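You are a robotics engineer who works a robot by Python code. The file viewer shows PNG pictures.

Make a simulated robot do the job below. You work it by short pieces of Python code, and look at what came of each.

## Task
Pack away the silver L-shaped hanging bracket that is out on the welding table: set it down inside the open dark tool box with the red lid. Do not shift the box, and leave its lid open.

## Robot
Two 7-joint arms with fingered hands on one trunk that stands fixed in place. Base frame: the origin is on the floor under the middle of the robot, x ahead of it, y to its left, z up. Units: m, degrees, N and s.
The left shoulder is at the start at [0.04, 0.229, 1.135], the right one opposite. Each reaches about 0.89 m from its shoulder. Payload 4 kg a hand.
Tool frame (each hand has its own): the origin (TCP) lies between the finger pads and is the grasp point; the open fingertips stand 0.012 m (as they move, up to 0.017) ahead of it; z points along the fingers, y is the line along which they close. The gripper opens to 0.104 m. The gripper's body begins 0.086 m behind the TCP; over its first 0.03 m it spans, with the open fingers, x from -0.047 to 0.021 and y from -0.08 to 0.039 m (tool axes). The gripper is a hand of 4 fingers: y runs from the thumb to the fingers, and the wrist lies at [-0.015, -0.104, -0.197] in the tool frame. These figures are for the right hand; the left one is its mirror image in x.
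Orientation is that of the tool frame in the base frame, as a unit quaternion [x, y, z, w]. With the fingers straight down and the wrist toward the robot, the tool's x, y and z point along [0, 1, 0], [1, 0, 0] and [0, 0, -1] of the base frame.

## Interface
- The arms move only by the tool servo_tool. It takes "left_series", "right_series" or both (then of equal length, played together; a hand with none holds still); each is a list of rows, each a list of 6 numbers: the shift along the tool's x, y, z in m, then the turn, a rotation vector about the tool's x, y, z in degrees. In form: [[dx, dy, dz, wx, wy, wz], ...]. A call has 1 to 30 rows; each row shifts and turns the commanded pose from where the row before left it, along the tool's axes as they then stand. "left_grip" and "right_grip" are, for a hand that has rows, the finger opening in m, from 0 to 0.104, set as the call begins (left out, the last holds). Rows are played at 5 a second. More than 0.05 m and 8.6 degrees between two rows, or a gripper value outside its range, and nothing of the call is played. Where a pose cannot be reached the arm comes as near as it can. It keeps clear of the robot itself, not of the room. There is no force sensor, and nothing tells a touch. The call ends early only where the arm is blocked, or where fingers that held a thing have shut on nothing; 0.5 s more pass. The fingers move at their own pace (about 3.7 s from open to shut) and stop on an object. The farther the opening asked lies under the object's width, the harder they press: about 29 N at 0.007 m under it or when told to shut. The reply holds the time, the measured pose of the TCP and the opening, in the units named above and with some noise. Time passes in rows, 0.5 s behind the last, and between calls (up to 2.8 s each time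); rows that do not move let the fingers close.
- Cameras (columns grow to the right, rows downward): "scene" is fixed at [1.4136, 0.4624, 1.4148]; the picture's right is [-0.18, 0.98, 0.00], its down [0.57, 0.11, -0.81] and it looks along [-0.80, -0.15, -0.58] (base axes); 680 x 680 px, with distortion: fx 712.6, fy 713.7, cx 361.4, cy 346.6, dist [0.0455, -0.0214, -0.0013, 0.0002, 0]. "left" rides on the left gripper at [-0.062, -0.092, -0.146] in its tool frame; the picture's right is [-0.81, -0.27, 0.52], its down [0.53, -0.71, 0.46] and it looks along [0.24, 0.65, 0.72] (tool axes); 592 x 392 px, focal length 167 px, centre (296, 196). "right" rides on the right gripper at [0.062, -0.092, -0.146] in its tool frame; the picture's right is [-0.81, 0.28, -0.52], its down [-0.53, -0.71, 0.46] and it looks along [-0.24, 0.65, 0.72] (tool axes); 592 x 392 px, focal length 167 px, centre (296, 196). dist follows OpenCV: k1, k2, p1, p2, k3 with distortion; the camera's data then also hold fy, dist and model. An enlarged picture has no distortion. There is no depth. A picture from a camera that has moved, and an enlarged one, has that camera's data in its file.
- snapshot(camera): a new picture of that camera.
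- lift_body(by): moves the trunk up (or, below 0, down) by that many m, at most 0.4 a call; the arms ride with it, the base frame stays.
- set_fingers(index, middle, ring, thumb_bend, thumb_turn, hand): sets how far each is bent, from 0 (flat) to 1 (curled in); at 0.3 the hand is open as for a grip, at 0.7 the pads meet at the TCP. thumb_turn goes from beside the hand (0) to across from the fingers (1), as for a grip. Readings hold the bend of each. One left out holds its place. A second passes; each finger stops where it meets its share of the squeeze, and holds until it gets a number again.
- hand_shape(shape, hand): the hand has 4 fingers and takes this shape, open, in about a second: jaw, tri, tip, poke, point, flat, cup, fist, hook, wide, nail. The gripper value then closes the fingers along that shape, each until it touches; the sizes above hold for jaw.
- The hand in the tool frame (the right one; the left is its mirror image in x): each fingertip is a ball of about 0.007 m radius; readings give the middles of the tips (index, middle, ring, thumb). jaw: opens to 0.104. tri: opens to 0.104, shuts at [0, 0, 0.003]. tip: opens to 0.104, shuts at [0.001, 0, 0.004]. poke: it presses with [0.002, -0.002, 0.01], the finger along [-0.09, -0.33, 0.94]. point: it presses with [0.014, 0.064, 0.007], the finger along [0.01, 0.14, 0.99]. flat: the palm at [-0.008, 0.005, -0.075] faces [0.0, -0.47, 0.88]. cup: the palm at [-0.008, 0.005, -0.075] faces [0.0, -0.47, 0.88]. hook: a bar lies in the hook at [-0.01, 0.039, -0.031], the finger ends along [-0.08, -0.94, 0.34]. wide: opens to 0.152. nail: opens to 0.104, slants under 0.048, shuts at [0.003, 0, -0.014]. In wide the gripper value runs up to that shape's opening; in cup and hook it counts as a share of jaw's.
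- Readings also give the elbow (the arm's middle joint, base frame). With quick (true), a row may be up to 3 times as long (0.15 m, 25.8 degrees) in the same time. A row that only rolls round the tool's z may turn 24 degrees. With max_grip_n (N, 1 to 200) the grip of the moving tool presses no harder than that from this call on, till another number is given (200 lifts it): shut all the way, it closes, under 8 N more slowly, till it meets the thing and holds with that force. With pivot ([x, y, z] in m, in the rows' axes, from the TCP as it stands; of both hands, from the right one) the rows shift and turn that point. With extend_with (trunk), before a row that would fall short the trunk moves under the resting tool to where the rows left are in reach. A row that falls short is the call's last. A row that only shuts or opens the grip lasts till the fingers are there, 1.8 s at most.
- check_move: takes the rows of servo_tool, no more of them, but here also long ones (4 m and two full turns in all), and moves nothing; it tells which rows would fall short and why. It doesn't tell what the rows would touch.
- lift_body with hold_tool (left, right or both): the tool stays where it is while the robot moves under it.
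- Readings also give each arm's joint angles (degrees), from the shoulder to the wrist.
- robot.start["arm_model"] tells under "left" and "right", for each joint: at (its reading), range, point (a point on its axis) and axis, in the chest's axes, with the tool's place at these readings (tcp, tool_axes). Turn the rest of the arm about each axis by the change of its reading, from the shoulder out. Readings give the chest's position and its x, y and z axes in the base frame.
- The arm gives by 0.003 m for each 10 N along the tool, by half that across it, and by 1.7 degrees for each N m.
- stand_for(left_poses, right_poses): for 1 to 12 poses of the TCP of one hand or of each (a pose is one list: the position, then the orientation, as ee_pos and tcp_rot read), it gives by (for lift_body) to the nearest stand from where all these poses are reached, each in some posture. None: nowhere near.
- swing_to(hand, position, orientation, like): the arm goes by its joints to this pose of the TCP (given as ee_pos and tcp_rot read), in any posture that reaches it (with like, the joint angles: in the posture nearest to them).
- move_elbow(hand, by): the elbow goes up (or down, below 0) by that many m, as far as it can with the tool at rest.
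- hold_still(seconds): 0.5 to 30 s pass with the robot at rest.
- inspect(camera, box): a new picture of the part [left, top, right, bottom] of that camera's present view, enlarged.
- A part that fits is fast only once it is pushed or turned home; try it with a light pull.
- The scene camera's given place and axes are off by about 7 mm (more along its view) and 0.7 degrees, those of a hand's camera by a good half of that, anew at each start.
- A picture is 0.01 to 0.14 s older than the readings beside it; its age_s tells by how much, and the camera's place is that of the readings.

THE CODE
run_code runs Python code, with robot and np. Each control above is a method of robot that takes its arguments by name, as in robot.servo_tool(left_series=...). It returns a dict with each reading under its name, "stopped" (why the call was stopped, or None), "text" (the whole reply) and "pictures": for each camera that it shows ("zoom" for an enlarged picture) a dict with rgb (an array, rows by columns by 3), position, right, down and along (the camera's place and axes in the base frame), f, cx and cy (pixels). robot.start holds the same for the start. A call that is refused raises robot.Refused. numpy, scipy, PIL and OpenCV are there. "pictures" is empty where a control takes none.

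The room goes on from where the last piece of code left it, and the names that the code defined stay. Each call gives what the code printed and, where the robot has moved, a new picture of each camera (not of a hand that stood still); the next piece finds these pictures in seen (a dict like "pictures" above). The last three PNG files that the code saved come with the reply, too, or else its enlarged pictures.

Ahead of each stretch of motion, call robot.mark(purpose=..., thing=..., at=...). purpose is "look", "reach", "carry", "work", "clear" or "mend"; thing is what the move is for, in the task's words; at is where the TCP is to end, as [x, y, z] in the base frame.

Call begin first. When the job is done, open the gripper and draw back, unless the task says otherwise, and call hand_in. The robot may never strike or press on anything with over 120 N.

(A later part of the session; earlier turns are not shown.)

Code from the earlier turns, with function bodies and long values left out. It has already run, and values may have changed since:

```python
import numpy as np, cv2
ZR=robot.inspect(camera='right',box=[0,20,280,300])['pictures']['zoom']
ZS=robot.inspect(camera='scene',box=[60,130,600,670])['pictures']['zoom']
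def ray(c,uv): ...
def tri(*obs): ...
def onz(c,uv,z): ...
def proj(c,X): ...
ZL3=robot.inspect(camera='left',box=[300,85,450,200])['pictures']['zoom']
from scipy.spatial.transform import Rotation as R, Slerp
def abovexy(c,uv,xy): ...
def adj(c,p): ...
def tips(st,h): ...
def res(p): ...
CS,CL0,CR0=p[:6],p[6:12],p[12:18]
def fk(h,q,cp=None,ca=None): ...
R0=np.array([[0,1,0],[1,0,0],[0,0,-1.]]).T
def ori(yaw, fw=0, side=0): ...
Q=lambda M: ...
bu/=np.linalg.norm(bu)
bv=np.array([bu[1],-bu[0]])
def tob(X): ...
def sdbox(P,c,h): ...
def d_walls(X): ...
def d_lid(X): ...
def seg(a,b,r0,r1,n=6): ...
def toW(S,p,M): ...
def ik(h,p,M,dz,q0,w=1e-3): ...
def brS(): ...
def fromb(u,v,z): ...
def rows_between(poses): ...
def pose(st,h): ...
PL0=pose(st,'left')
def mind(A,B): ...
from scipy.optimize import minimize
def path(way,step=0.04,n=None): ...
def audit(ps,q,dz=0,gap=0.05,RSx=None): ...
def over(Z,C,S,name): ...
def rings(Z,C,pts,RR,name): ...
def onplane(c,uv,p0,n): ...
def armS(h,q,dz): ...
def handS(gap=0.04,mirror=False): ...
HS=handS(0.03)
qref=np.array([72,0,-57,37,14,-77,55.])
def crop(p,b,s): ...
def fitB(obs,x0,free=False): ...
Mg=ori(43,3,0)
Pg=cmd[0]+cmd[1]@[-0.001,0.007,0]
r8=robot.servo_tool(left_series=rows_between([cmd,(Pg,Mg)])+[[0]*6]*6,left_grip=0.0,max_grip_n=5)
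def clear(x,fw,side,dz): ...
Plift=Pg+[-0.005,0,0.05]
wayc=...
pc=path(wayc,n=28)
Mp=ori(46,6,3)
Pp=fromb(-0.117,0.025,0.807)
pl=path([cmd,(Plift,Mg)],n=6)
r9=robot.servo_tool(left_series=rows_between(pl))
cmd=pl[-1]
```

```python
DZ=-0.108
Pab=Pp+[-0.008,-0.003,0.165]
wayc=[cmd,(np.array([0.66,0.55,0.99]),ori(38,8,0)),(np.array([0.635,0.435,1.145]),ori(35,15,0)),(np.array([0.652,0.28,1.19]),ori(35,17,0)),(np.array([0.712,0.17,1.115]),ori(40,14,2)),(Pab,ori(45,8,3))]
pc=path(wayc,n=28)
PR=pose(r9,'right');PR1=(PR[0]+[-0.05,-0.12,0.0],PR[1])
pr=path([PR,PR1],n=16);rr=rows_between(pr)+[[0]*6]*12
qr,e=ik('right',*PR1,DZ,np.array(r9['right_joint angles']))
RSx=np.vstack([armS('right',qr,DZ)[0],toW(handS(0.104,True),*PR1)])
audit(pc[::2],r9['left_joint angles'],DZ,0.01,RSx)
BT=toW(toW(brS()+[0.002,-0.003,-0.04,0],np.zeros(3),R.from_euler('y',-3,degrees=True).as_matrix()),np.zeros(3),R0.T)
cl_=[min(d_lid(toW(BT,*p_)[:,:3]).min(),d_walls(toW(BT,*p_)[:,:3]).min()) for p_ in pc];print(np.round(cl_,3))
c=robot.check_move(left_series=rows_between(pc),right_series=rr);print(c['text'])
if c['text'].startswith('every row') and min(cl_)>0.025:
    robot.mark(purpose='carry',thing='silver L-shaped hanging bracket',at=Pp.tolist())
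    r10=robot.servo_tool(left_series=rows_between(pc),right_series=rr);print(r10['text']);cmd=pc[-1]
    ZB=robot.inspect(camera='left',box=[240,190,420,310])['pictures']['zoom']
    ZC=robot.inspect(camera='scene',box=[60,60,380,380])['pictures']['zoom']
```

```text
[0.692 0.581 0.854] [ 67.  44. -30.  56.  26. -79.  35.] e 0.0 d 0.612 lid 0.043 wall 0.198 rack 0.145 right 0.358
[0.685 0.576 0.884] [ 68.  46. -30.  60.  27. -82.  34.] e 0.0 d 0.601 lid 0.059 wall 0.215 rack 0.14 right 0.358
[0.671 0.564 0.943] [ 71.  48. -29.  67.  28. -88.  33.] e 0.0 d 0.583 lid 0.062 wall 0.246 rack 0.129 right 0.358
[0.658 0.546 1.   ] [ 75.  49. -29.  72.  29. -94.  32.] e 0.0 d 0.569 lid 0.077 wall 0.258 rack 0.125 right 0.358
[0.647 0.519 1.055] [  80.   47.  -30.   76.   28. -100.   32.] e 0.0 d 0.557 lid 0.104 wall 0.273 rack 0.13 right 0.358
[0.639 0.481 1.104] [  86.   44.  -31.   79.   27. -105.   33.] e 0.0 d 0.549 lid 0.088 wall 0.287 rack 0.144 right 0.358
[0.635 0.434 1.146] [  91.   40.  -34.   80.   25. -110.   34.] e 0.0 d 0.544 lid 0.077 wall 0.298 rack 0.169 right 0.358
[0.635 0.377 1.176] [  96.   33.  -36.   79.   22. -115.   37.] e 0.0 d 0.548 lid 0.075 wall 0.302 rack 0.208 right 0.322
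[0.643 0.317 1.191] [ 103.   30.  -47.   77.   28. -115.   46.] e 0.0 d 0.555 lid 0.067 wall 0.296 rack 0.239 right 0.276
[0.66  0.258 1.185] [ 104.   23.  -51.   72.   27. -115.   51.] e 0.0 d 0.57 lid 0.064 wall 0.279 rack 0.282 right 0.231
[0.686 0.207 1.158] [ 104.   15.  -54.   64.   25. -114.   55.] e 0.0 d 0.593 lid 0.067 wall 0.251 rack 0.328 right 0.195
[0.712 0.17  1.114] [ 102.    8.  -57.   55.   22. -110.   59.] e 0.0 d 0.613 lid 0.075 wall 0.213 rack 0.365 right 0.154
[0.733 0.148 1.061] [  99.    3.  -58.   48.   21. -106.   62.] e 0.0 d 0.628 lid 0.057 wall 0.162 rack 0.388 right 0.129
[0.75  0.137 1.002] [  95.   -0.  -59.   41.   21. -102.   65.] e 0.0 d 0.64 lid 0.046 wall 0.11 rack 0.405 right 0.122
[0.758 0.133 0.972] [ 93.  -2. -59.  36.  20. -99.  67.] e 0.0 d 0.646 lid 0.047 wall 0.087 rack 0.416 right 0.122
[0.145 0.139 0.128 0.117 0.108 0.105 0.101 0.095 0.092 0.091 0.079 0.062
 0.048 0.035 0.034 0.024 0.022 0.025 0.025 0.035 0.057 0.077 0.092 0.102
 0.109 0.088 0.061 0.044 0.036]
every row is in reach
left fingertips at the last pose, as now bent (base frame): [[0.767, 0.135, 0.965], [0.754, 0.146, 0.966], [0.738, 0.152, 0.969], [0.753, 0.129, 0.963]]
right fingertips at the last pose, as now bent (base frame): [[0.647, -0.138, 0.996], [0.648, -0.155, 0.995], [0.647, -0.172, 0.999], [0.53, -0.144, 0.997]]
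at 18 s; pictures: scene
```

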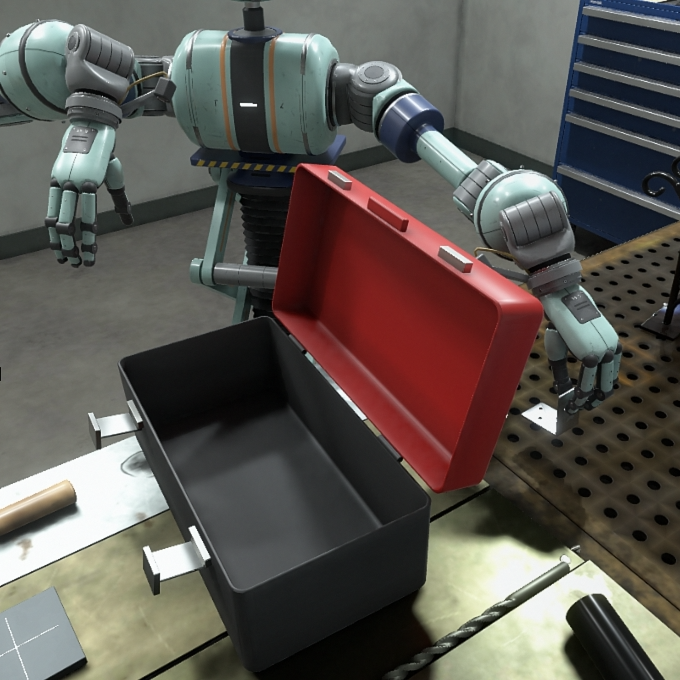

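```python
wayc=[cmd,(np.array([0.66,0.55,0.995]),ori(38,8,0)),(np.array([0.638,0.435,1.16]),ori(35,17,0)),(np.array([0.655,0.28,1.208]),ori(35,20,0)),(np.array([0.714,0.167,1.125]),ori(40,15,2)),(Pab,ori(45,8,3))]
pc=path(wayc,n=29);rr=rows_between(pr)+[[0]*6]*13
cl_=[min(d_lid(toW(BT,*p_)[:,:3]).min(),d_walls(toW(BT,*p_)[:,:3]).min()) for p_ in pc];print(np.round(cl_,3))
c=robot.check_move(left_series=rows_between(pc),right_series=rr);print(c['text'])
if c['text'].startswith('every row') and min(cl_)>0.025:
    robot.mark(purpose='carry',thing='silver L-shaped hanging bracket',at=Pp.tolist())
    r10=robot.servo_tool(left_series=rows_between(pc),right_series=rr);print(r10['text']);cmd=pc[-1]
    ZB=robot.inspect(camera='left',box=[240,190,420,310])['pictures']['zoom']
    ZC=robot.inspect(camera='scene',box=[60,40,380,360])['pictures']['zoom']
```

```text
[0.145 0.139 0.128 0.117 0.109 0.105 0.102 0.096 0.094 0.094 0.083 0.068
 0.056 0.045 0.045 0.038 0.038 0.039 0.035 0.041 0.052 0.071 0.088 0.101
 0.109 0.113 0.089 0.061 0.044 0.036]
every row is in reach
left fingertips at the last pose, as now bent (base frame): [[0.767, 0.135, 0.965], [0.754, 0.146, 0.966], [0.738, 0.153, 0.969], [0.753, 0.129, 0.964]]
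right fingertips at the last pose, as now bent (base frame): [[0.647, -0.138, 0.996], [0.648, -0.155, 0.995], [0.647, -0.172, 0.999], [0.53, -0.144, 0.997]]
t: 25.3
left_ee_pos: [0.7572, 0.1332, 0.9686]
left_tcp_rot: [0.379, 0.922, 0.075, 0.002]
left_finger_gap: 0.0002
left_shape: jaw
left_bend: [0.69, 0.7, 0.71, 0.7, 1.0]
left_fingertips: [[-0.0063, 0.0083, 0.004], [0.0113, 0.0076, 0.0044], [0.027, 0.001, 0.0005], [0.0, -0.0056, 0.0034]]
left_joint angles: [96.1, -1.0, -68.3, 35.5, 29.8, -97.5, 69.5]
left_elbow: [0.3825, 0.1939, 1.0705]
right_ee_pos: [0.5878, -0.1446, 0.9997]
right_tcp_rot: [0.707, 0.707, 0.0, 0.001]
right_finger_gap: 0.1036
right_shape: jaw
right_bend: [0.3, 0.3, 0.3, 0.3, 0.97]
right_fingertips: [[0.0056, 0.0575, 0.0026], [-0.0114, 0.0589, 0.0036], [-0.0283, 0.0591, 0.0003], [-0.0003, -0.0584, 0.0018]]
right_joint angles: [101.0, 37.7, -74.3, 100.7, -110.8, 92.6, -120.5]
right_elbow: [0.3216, -0.4177, 1.0882]
left joints allow a turn about the tool's z of: [90.0, 0.0]
right joints allow a turn about the tool's z of: [120.0, -40.0]
trunk travel left (down, up): [-0.23, 0.276]
chest position: [0.0146, 0.0013, 1.025]
chest axes: [[0.9999, 0.0, -0.0139], [0.0, 1.0, 0.0], [0.0139, 0.0, 0.9999]]
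at 25 s; pictures: scene, right, left, 096_zoom.png, 097_zoom.png
```

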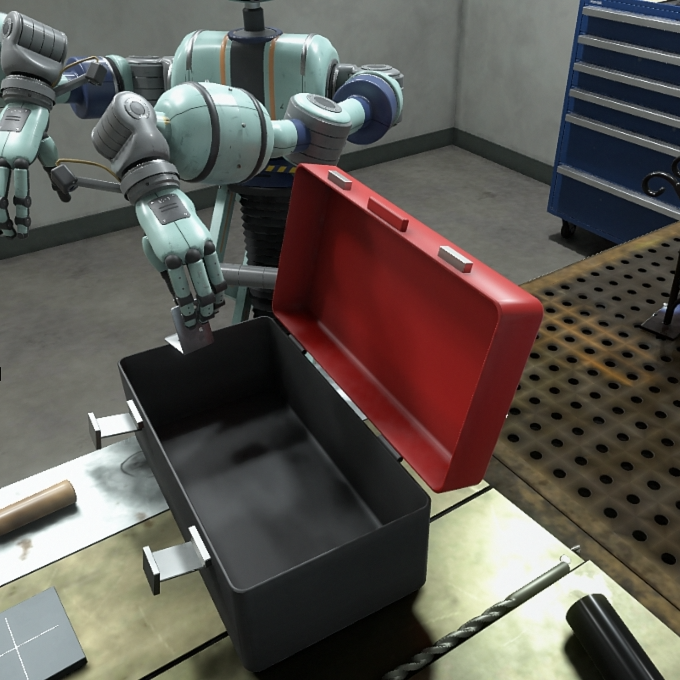

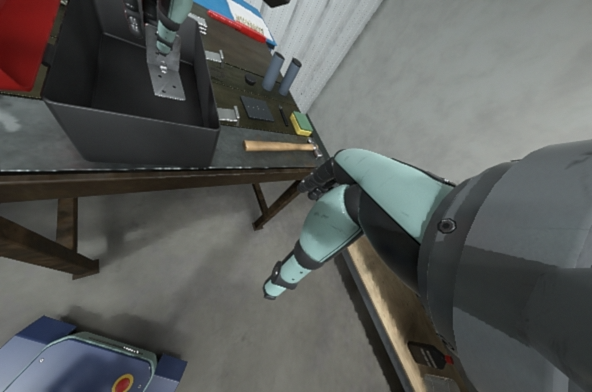

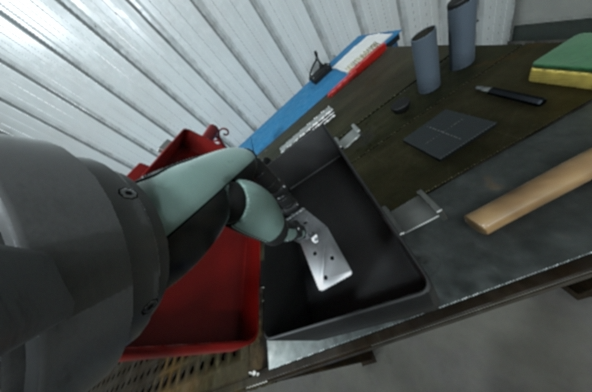

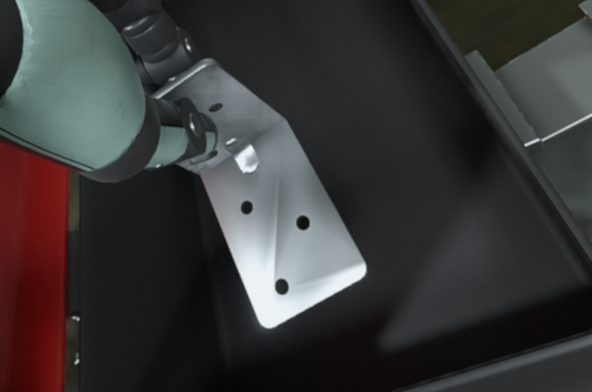

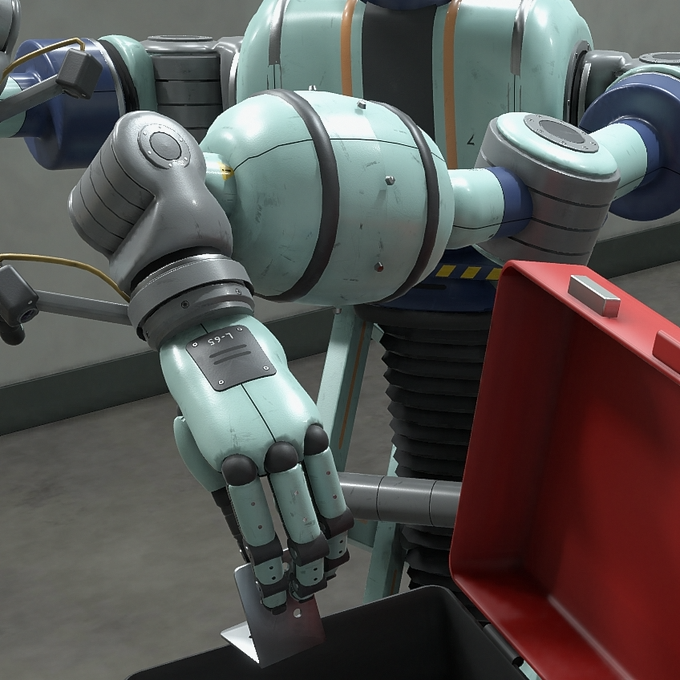

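```python
S10=dict(seen)
ZD=robot.inspect(camera='scene',box=[110,270,240,400])['pictures']['zoom']
ZE=robot.inspect(camera='right',box=[20,10,240,170])['pictures']['zoom']
ZG=robot.inspect(camera='left',box=[230,110,460,370])['pictures']['zoom']
P10,M10=pose(r10,'left')
def handadj(C,M0,M1):
    T=M1@M0.T;return np.r_[T@C[:3],T@C[3:]]
CL=handadj(CL0,PL0[1],M10)
K=np.array([np.r_[fromb(u,v,z),0.001] for u in(-.195,.195) for v in(-.1,.1) for z in(.892,.764)])
S=np.vstack([toW(BT,P10,M10),K]);S[:,3]=0.001
over(ZD,CS,S,'a.png');over(ZE,CR0,S,'b.png');over(ZG,CL,S,'c.png')
print(tob(toW(BT,P10,M10)[:,:3]))
```

```text
[[-0.1142  0.0419  0.9286]
 [-0.1198  0.044   0.958 ]
 [-0.1254  0.046   0.9874]
 [-0.1435  0.0442  0.9228]
 [-0.1714  0.0463  0.9174]
 [-0.1177  0.0021  0.9307]
 [-0.1233  0.0042  0.9601]
 [-0.1289  0.0062  0.9895]
 [-0.1471  0.0044  0.9249]
 [-0.1749  0.0066  0.9195]]
at 25 s; pictures: a.png, b.png, c.png
```

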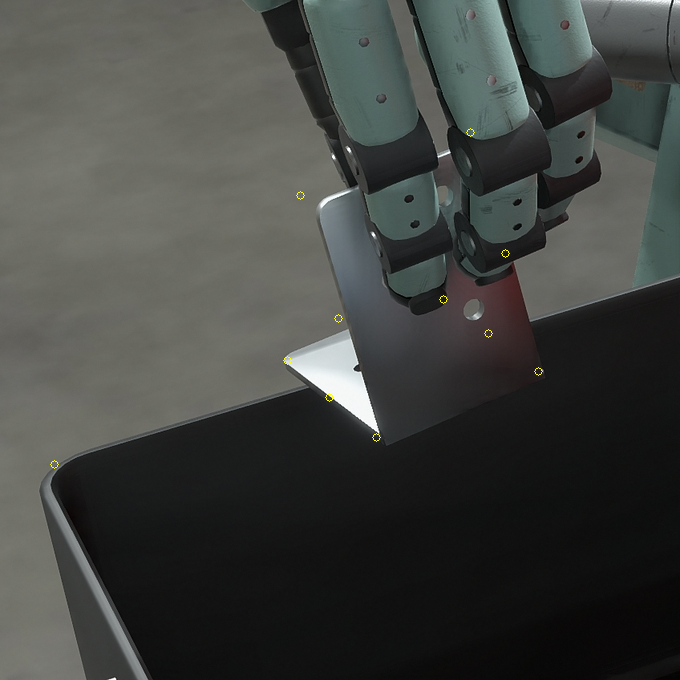

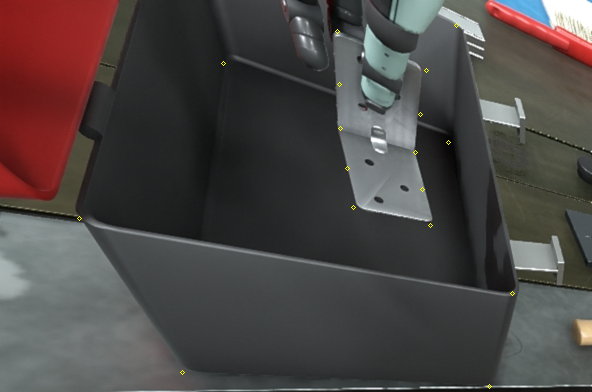

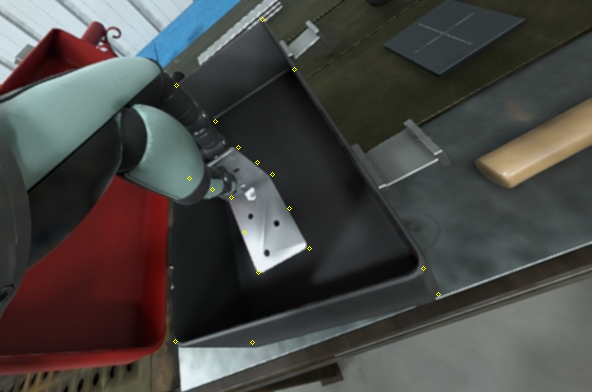

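```python
cs,cr,cl=adj(ZD,CS),adj(ZE,CR0),adj(ZB,CL)
x,e=fitB([(cs,(0,-.02,0),(387,445)),(cs,(0,.02,0),(545,376)),(cs,(-.06,-.02,.003),(280,356)),(cs,(0,-.02,.06),(317,203)),
 (cl,(-.003,-.02,.003),(285,120)),(cl,(-.06,-.02,.003),(370,272)),(cl,(-.06,.02,.003),(264,331)),
 (cr,(-.06,.02,.003),(356,205)),(cr,(-.06,-.02,.003),(432,219))],[.76,.14,43,.928,-8,3],True)
print(x,e)
Rb=R.from_euler('zyx',[x[2],x[4],x[5]],degrees=True).as_matrix();Bw=toW(brS(),np.array([x[0],x[1],x[3]]),Rb);print(tob(Bw[:,:3]))
BT=np.c_[(Bw[:,:3]-P10)@M10,Bw[:,3]]
u3=np.r_[bu,0];v3=np.r_[bv,0]
for uu in(0.188,0.192,0.196):
    print('far floor line',uu,onplane(cr,(280,73),fromb(uu,0,0),u3)[2],onplane(adj(ZG,CL),(255,89),fromb(uu,0,0),u3)[2],onplane(adj(ZR,CR0),(250,134),fromb(uu,0,0),u3)[2])
for vv in(-0.095,-0.1):
    print('side floor line',vv,onplane(adj(ZS,CS),(375,463),fromb(0,vv,0),v3)[2],onplane(adj(ZL3,CL0),(360,153),fromb(0,-vv,0),v3)[2])
print('near rim',tob(onz(adj(ZG,CL),(300,304),.892)),tob(onz(cr,(300,258),.892)),tob(onz(cs,(200,421),.892)))
for yaw,fw,side,u,v in((46,4,2,-0.12,0.03),(46,2,0,-0.12,0.033),(44,3,1,-0.12,0.036),(42,3,1,-0.12,0.04)):
    M=ori(yaw,fw,side);P=fromb(u,v,0.81);print(yaw,fw,side,u,v,P)
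    pd_=path([cmd,(P+[-0.004,-0.002,0.07],ori(yaw,(fw+7)/2,(side+2)/2)),(P,M)],n=10)
    audit(pd_[2::2],r10['left_joint angles'],DZ,0.02,RSx);B=toW(BT,P,M);print(B[[0,4,5,9],2],d_walls(B[:,:3]).min())
    print(robot.check_move(left_series=rows_between(pd_))['text'].split('\n')[0])
```

```text
[ 0.7647  0.1419 48.2197  0.9286 -5.0143  9.0241] [ 1.4 -1.   3.  -0.1  1.4 -2.7 -0.7 -0.2  4.1 -1.3  2.7 -0.8  0.5 -1.8
  0.5  1.3  0.2  2.3]
[[-0.1117  0.04    0.9278]
 [-0.1167  0.0419  0.9573]
 [-0.1217  0.0437  0.9868]
 [-0.141   0.0437  0.9225]
 [-0.1688  0.0472  0.9176]
 [-0.1169  0.0004  0.9294]
 [-0.1219  0.0023  0.9589]
 [-0.127   0.0041  0.9884]
 [-0.1462  0.0041  0.9241]
 [-0.1741  0.0075  0.9192]]
far floor line 0.188 0.7791827661127206 0.7840079901489467 0.7794378975593641
far floor line 0.192 0.7769293840114425 0.781015329010258 0.7758783219179075
far floor line 0.196 0.7746760019101644 0.7780226678715692 0.7723187462764507
side floor line -0.095 0.775593001215479 0.77476728232946
side floor line -0.1 0.7646793248943317 0.7696326980266799
near rim [[-0.1945  0.0192  0.892 ]] [[-0.1964 -0.0212  0.892 ]] [[-0.1955  0.0648  0.892 ]]
46 4 2 -0.12 0.03 [0.7667 0.1307 0.81  ]
[0.759 0.132 0.952] [ 94.  -0. -68.  37.  30. -97.  71.] e 0.0 d 0.645 lid 0.041 wall 0.068 rack 0.408 right 0.128
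[0.761 0.13  0.911] [ 90.   0. -69.  38.  29. -96.  74.] e 0.0 d 0.643 lid 0.034 wall 0.046 rack 0.403 right 0.126
[0.763 0.129 0.871] [ 87.   0. -69.  38.  29. -93.  76.] e 0.0 d 0.644 lid 0.027 wall 0.029 rack 0.402 right 0.129
[0.766 0.13  0.83 ] [ 84.  -0. -70.  36.  28. -90.  77.] e 0.0 d 0.646 lid 0.021 wall 0.021 rack 0.404 right 0.132
[0.767 0.131 0.81 ] [ 83.  -1. -70.  35.  28. -88.  77.] e 0.0 d 0.648 lid 0.019 wall 0.018 rack 0.407 right 0.136
[0.7688 0.7627 0.7697 0.7637] 0.023083256575928527
every row is in reach
46 2 0 -0.12 0.033 [0.7687 0.1284 0.81  ]
[0.759 0.131 0.952] [ 94.  -0. -68.  37.  30. -97.  71.] e 0.0 d 0.645 lid 0.041 wall 0.068 rack 0.409 right 0.128
[0.762 0.128 0.911] [ 91.   0. -68.  38.  30. -95.  74.] e 0.0 d 0.644 lid 0.034 wall 0.046 rack 0.405 right 0.127
[0.765 0.126 0.871] [ 87.   0. -68.  37.  30. -92.  76.] e 0.0 d 0.645 lid 0.026 wall 0.03 rack 0.402 right 0.131
[0.768 0.127 0.83 ] [ 84.   0. -68.  36.  29. -89.  77.] e 0.0 d 0.646 lid 0.017 wall 0.022 rack 0.401 right 0.138
[0.769 0.128 0.81 ] [ 82.   0. -68.  35.  29. -87.  77.] e 0.0 d 0.648 lid 0.013 wall 0.021 rack 0.402 right 0.143
[0.7692 0.7652 0.7688 0.7649] 0.02166889603232364
every row is in reach
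44 3 1 -0.12 0.036 [0.7706 0.1261 0.81  ]
[0.76  0.131 0.952] [ 94.  -0. -68.  37.  30. -97.  71.] e 0.0 d 0.645 lid 0.042 wall 0.068 rack 0.409 right 0.127
[0.764 0.126 0.912] [ 91.  -0. -68.  38.  30. -94.  73.] e 0.0 d 0.644 lid 0.035 wall 0.046 rack 0.405 right 0.125
[0.767 0.124 0.871] [ 87.   0. -69.  37.  30. -91.  74.] e 0.0 d 0.645 lid 0.027 wall 0.03 rack 0.403 right 0.127
[0.77  0.125 0.83 ] [ 84.  -0. -69.  36.  29. -88.  75.] e 0.0 d 0.647 lid 0.02 wall 0.021 rack 0.404 right 0.134
[0.771 0.126 0.81 ] [ 83.  -0. -69.  34.  29. -86.  76.] e 0.0 d 0.648 lid 0.016 wall 0.019 rack 0.405 right 0.139
[0.7689 0.7639 0.7693 0.7643] 0.022812674893911897
every row is in reach
42 3 1 -0.12 0.04 [0.7732 0.1231 0.81  ]
[0.761 0.13  0.952] [ 94.  -0. -68.  37.  30. -96.  70.] e 0.0 d 0.645 lid 0.042 wall 0.068 rack 0.409 right 0.127
[0.766 0.124 0.912] [ 91.  -0. -68.  37.  30. -93.  72.] e 0.0 d 0.645 lid 0.035 wall 0.046 rack 0.406 right 0.123
[0.77  0.121 0.871] [ 87.   0. -69.  37.  30. -90.  73.] e 0.0 d 0.645 lid 0.027 wall 0.03 rack 0.403 right 0.124
[0.772 0.122 0.83 ] [ 84.  -0. -69.  36.  29. -86.  74.] e 0.0 d 0.647 lid 0.02 wall 0.021 rack 0.404 right 0.134
[0.773 0.123 0.81 ] [ 83.  -0. -69.  34.  29. -84.  74.] e 0.0 d 0.649 lid 0.016 wall 0.019 rack 0.406 right 0.14
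[0.7689 0.7639 0.7693 0.7643] 0.02331548268323672
every row is in reach
at 25 s; pictures: scene
```

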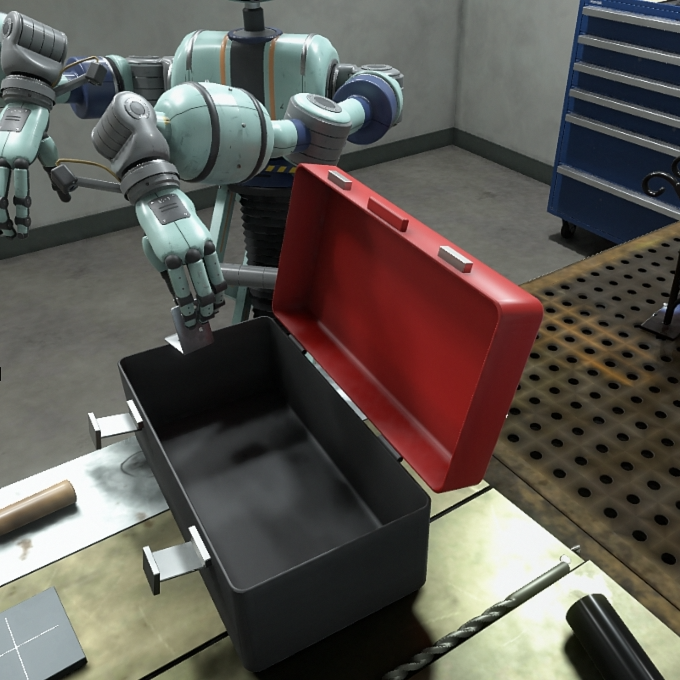

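```python
Mp=ori(46,4,2);Pp=fromb(-0.12,0.031,0.812)
pd_=path([cmd,(Pp+[-0.004,-0.002,0.07],ori(46,5.5,2)),(Pp+[0,0,0.004],Mp)],n=10)+[(Pp,Mp)]
c=robot.check_move(left_series=rows_between(pd_));print(c['text'])
if c['text'].startswith('every row'):
    robot.mark(purpose='carry',thing='silver L-shaped hanging bracket',at=Pp.tolist())
    r11=robot.servo_tool(left_series=rows_between(pd_));print(r11['text']);cmd=pd_[-1]
    ZB=robot.inspect(camera='left',box=[240,190,420,310])['pictures']['zoom']
    ZC=robot.inspect(camera='scene',box=[80,150,420,490])['pictures']['zoom']
    ZD=robot.inspect(camera='scene',box=[150,360,280,490])['pictures']['zoom']
```

```text
every row is in reach
left fingertips at the last pose, as now bent (base frame): [[0.777, 0.132, 0.805], [0.764, 0.143, 0.805], [0.748, 0.15, 0.809], [0.763, 0.126, 0.805]]
t: 27.8
left_ee_pos: [0.7677, 0.1299, 0.8125]
left_tcp_rot: [0.37, 0.928, 0.043, -0.008]
left_finger_gap: 0.0002
left_shape: jaw
left_bend: [0.69, 0.69, 0.71, 0.7, 1.0]
left_fingertips: [[-0.0063, 0.0083, 0.004], [0.0113, 0.0076, 0.0044], [0.027, 0.001, 0.0005], [0.0, -0.0056, 0.0034]]
left_joint angles: [84.8, -2.9, -74.4, 28.6, 32.6, -85.1, 76.8]
left_elbow: [0.3811, 0.1811, 1.0039]
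right_ee_pos: [0.5869, -0.1435, 1.0]
right_tcp_rot: [0.707, 0.707, 0.001, 0.002]
right_finger_gap: 0.1036
right_shape: jaw
right_bend: [0.3, 0.3, 0.3, 0.3, 0.97]
right_fingertips: [[0.0056, 0.0575, 0.0026], [-0.0114, 0.0589, 0.0036], [-0.0283, 0.0591, 0.0003], [-0.0003, -0.0584, 0.0018]]
right_joint angles: [100.9, 37.8, -74.3, 100.9, -110.9, 92.4, -120.4]
right_elbow: [0.3265, -0.4169, 1.0867]
left joints allow a turn about the tool's z of: [90.0, 0.0]
trunk travel left (down, up): [-0.23, 0.276]
chest position: [0.0125, -0.0006, 1.0253]
chest axes: [[0.9999, 0.0, -0.0125], [0.0, 1.0, 0.0003], [0.0125, -0.0003, 0.9999]]
at 28 s; pictures: scene, left, 109_zoom.png, 110_zoom.png, 111_zoom.png
```

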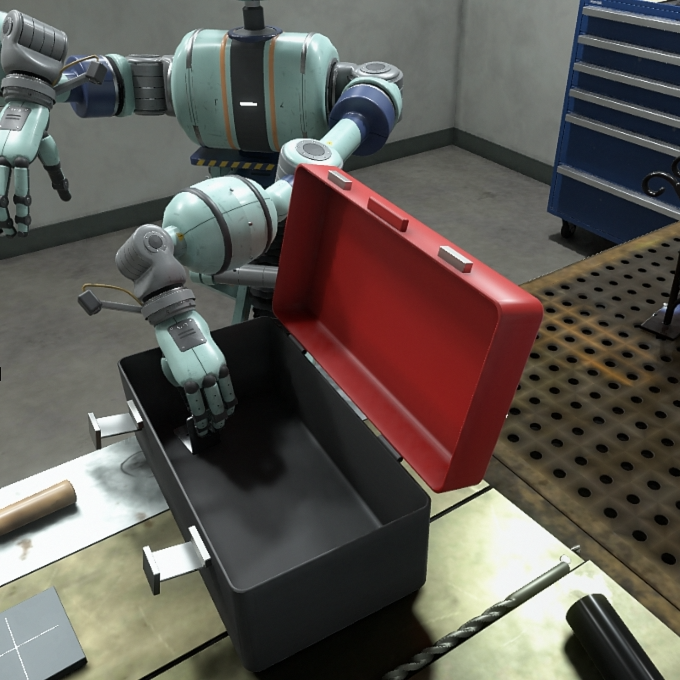

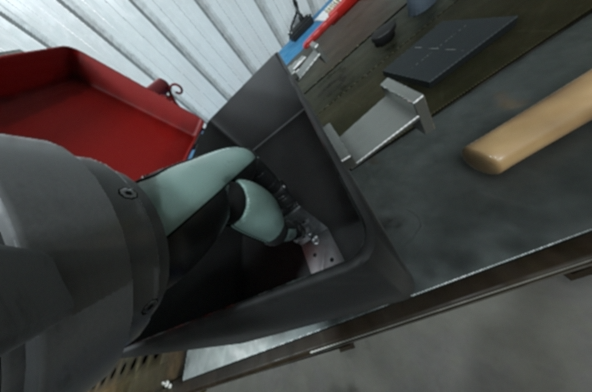

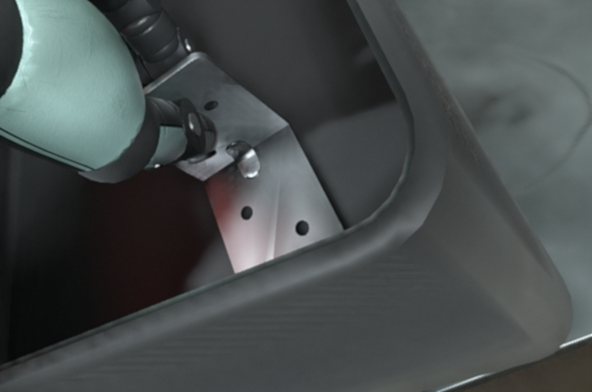

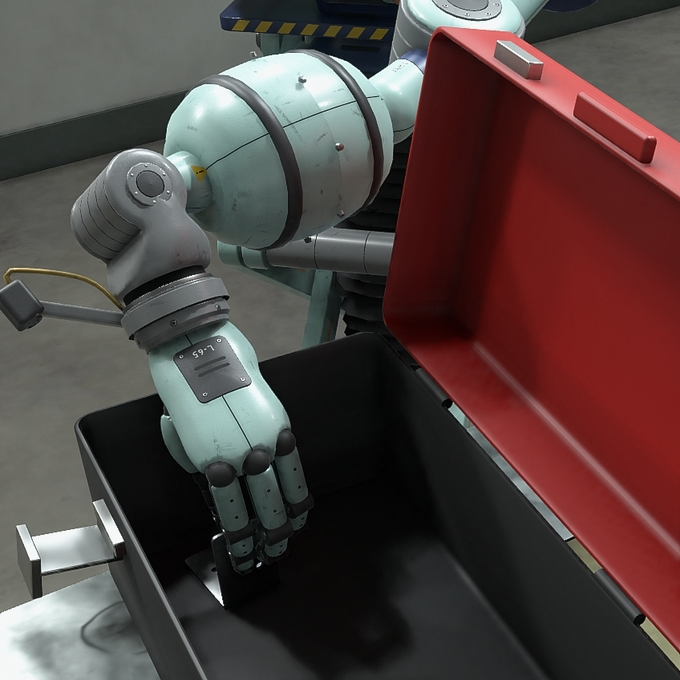

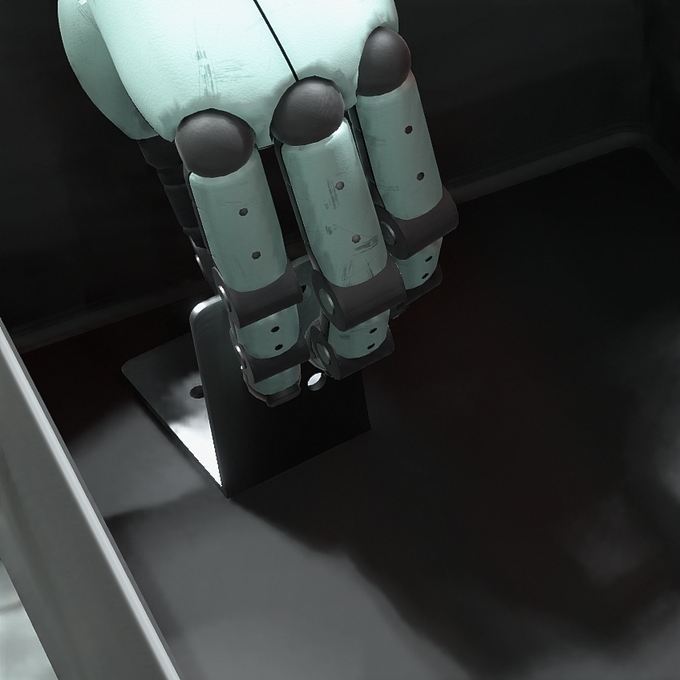

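```python
Pend=np.array([0.685,0.095,1.07])
pu=path([cmd,(Pp+[-0.002,-0.001,0.05],Mp),(Pp+[-0.009,-0.003,0.13],ori(45,6,2)),(Pend,ori(38,10,2))],n=13)
audit(pu,r11['left_joint angles'],DZ,0.024,RSx)
c=robot.check_move(left_series=rows_between(pu));print(c['text'])
if c['text'].startswith('every row'):
    robot.mark(purpose='clear',thing='silver L-shaped hanging bracket',at=Pend.tolist())
    r12=robot.servo_tool(left_series=[[0]*6],left_grip=0.022);print(r12['left_finger_gap'],r12['left_fingertips'],r12['stopped'])
    q=np.array(r11['left_joint angles']);m=[]
    for P,M in pu:
        q,e=ik('left',P,M,DZ,q);S=np.vstack([armS('left',q,DZ)[0],toW(handS(.024),P,M)]);m.append(min((d_lid(S[:,:3])-S[:,3]).min(),(d_walls(S[:,:3])-S[:,3]).min(),mind(S,RSx)-0.02))
    if r12['left_finger_gap']>0.015 and min(m)>0.012:
        r13=robot.servo_tool(left_series=rows_between(pu));print(r13['text'])
    ZD=robot.inspect(camera='scene',box=[150,360,280,490])['pictures']['zoom']
    ZS2=robot.inspect(camera='scene',box=[60,130,600,670])['pictures']['zoom']
```

```text
[0.767 0.13  0.812] [ 84.  -0. -74.  34.  33. -87.  78.] e 0.0 d 0.649 lid 0.019 wall 0.018 rack 0.407 right 0.135
[0.767 0.13  0.82 ] [ 85.  -0. -74.  34.  33. -87.  78.] e 0.0 d 0.649 lid 0.02 wall 0.02 rack 0.406 right 0.134
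[0.766 0.129 0.837] [ 86.  -0. -74.  35.  33. -89.  77.] e 0.0 d 0.648 lid 0.022 wall 0.022 rack 0.405 right 0.132
[0.765 0.129 0.863] [ 88.  -0. -73.  35.  34. -91.  76.] e 0.0 d 0.648 lid 0.025 wall 0.027 rack 0.405 right 0.133
[0.765 0.129 0.889] [ 90.   0. -73.  36.  34. -92.  75.] e 0.0 d 0.647 lid 0.029 wall 0.038 rack 0.405 right 0.13
[0.763 0.128 0.915] [ 92.   0. -72.  36.  35. -94.  74.] e 0.0 d 0.646 lid 0.034 wall 0.047 rack 0.405 right 0.129
[0.759 0.127 0.94 ] [ 94.   0. -72.  38.  35. -96.  73.] e 0.0 d 0.644 lid 0.038 wall 0.056 rack 0.405 right 0.13
[0.752 0.124 0.963] [ 96.   2. -72.  41.  35. -98.  72.] e 0.0 d 0.639 lid 0.041 wall 0.069 rack 0.399 right 0.125
[0.742 0.12  0.986] [  97.    3.  -71.   45.   36. -101.   72.] e 0.0 d 0.633 lid 0.046 wall 0.085 rack 0.392 right 0.12
[0.73  0.115 1.008] [  99.    4.  -71.   50.   36. -104.   72.] e 0.0 d 0.625 lid 0.053 wall 0.103 rack 0.386 right 0.115
[0.716 0.109 1.029] [ 100.    5.  -70.   54.   37. -107.   72.] e 0.0 d 0.616 lid 0.065 wall 0.122 rack 0.382 right 0.105
[0.701 0.102 1.05 ] [ 102.    6.  -69.   57.   38. -109.   72.] e 0.0 d 0.608 lid 0.079 wall 0.143 rack 0.379 right 0.096
[0.69  0.097 1.063] [ 103.    6.  -69.   60.   38. -111.   72.] e 0.0 d 0.603 lid 0.089 wall 0.157 rack 0.378 right 0.092
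[0.685 0.095 1.07 ] [ 103.    6.  -69.   61.   39. -112.   72.] e 0.0 d 0.6 lid 0.094 wall 0.164 rack 0.378 right 0.091
every row is in reach
left fingertips at the last pose, as now bent (base frame): [[0.694, 0.095, 1.063], [0.683, 0.107, 1.064], [0.668, 0.116, 1.066], [0.679, 0.091, 1.062]]
0.0178 [[-0.0064, 0.0182, 0.0048], [0.0113, 0.0177, 0.0039], [0.0273, 0.0189, 0.0008], [-0.0004, -0.0188, 0.0039]] None
t: 32.8
left_ee_pos: [0.6854, 0.0928, 1.0669]
left_tcp_rot: [0.434, 0.896, 0.087, 0.022]
left_finger_gap: 0.0178
left_shape: jaw
left_bend: [0.61, 0.61, 0.61, 0.64, 1.0]
left_fingertips: [[-0.0064, 0.0182, 0.0048], [0.0113, 0.0177, 0.0039], [0.0273, 0.0189, 0.0008], [-0.0004, -0.0188, 0.0039]]
left_joint angles: [106.1, 6.8, -75.1, 60.1, 45.0, -109.5, 75.1]
left_elbow: [0.3692, 0.2427, 1.1257]
right_ee_pos: [0.5888, -0.1432, 1.0002]
right_tcp_rot: [0.707, 0.707, 0.0, 0.001]
right_finger_gap: 0.1036
right_shape: jaw
right_bend: [0.3, 0.3, 0.3, 0.3, 0.97]
right_fingertips: [[0.0056, 0.0575, 0.0026], [-0.0114, 0.0589, 0.0036], [-0.0283, 0.0591, 0.0003], [-0.0003, -0.0584, 0.0018]]
right_joint angles: [100.9, 37.8, -74.3, 100.8, -110.8, 92.5, -120.4]
right_elbow: [0.3265, -0.4169, 1.0867]
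left joints allow a turn about the tool's z of: [110.0, -30.0]
trunk travel left (down, up): [-0.23, 0.276]
chest position: [0.0142, -0.0013, 1.0255]
chest axes: [[0.9999, 0.0, -0.0137], [0.0, 1.0, 0.0001], [0.0137, -0.0001, 0.9999]]
at 33 s; pictures: scene, left, 116_zoom.png, 117_zoom.png
```

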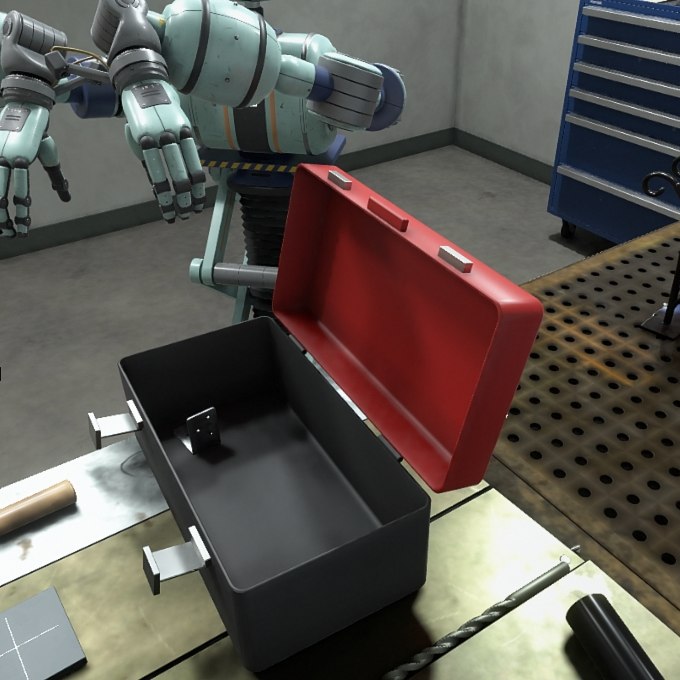

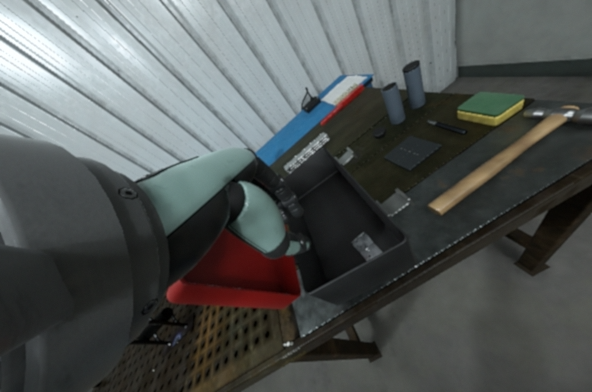

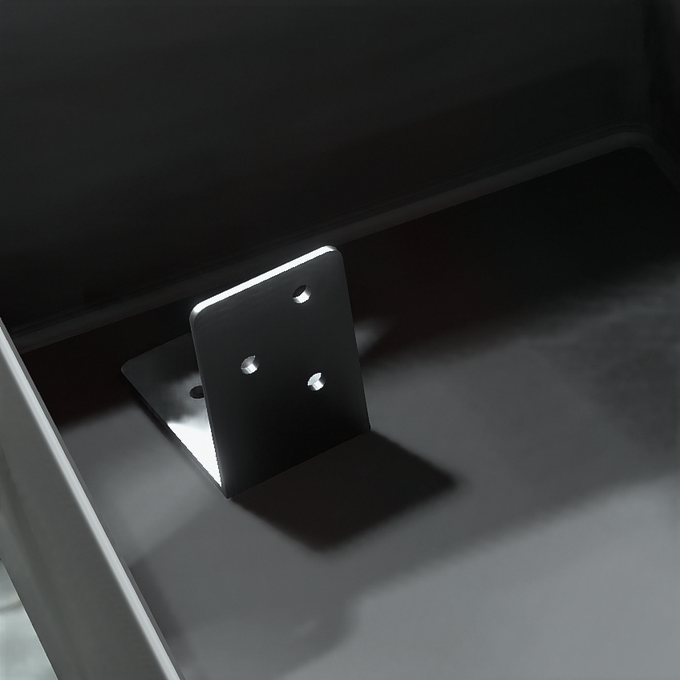

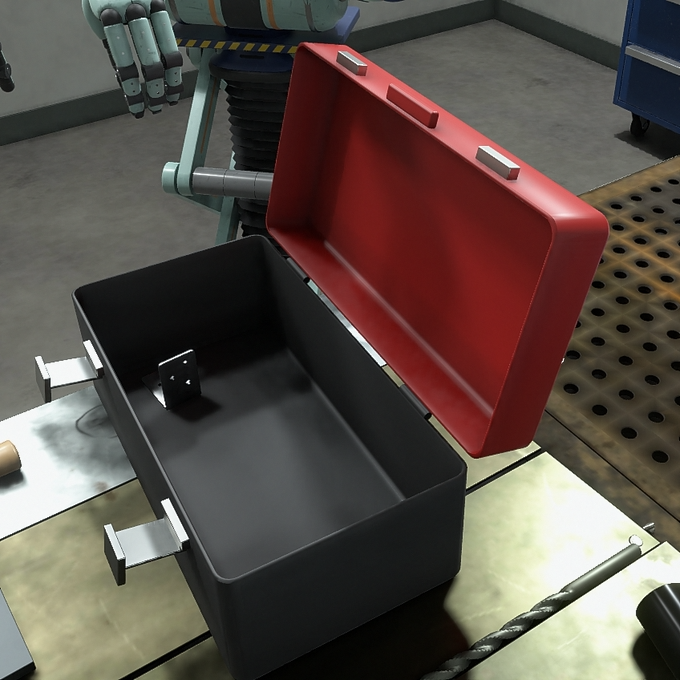

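```python
robot.mark(purpose='clear',thing='silver L-shaped hanging bracket',at=Pend.tolist())
r14=robot.servo_tool(left_series=[[0]*6],left_grip=0.104);print(r14['left_finger_gap'],r14['stopped'])
```

```text
0.0967 None
at 36 s; pictures: scene, left
```

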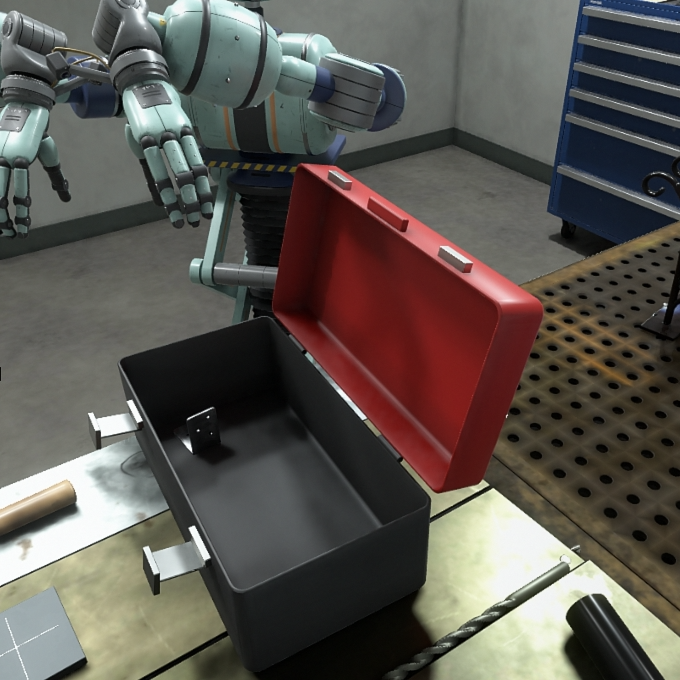

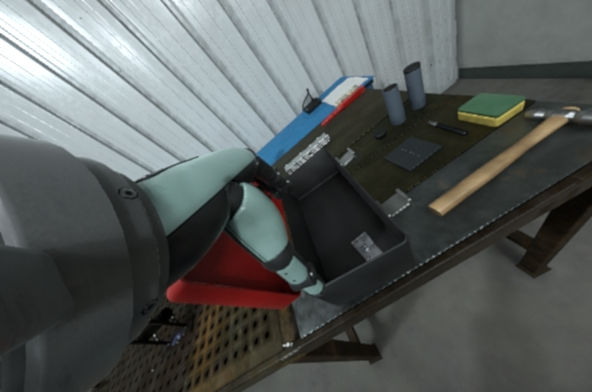

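Request:
hand_in()

```text
Handed in.
```

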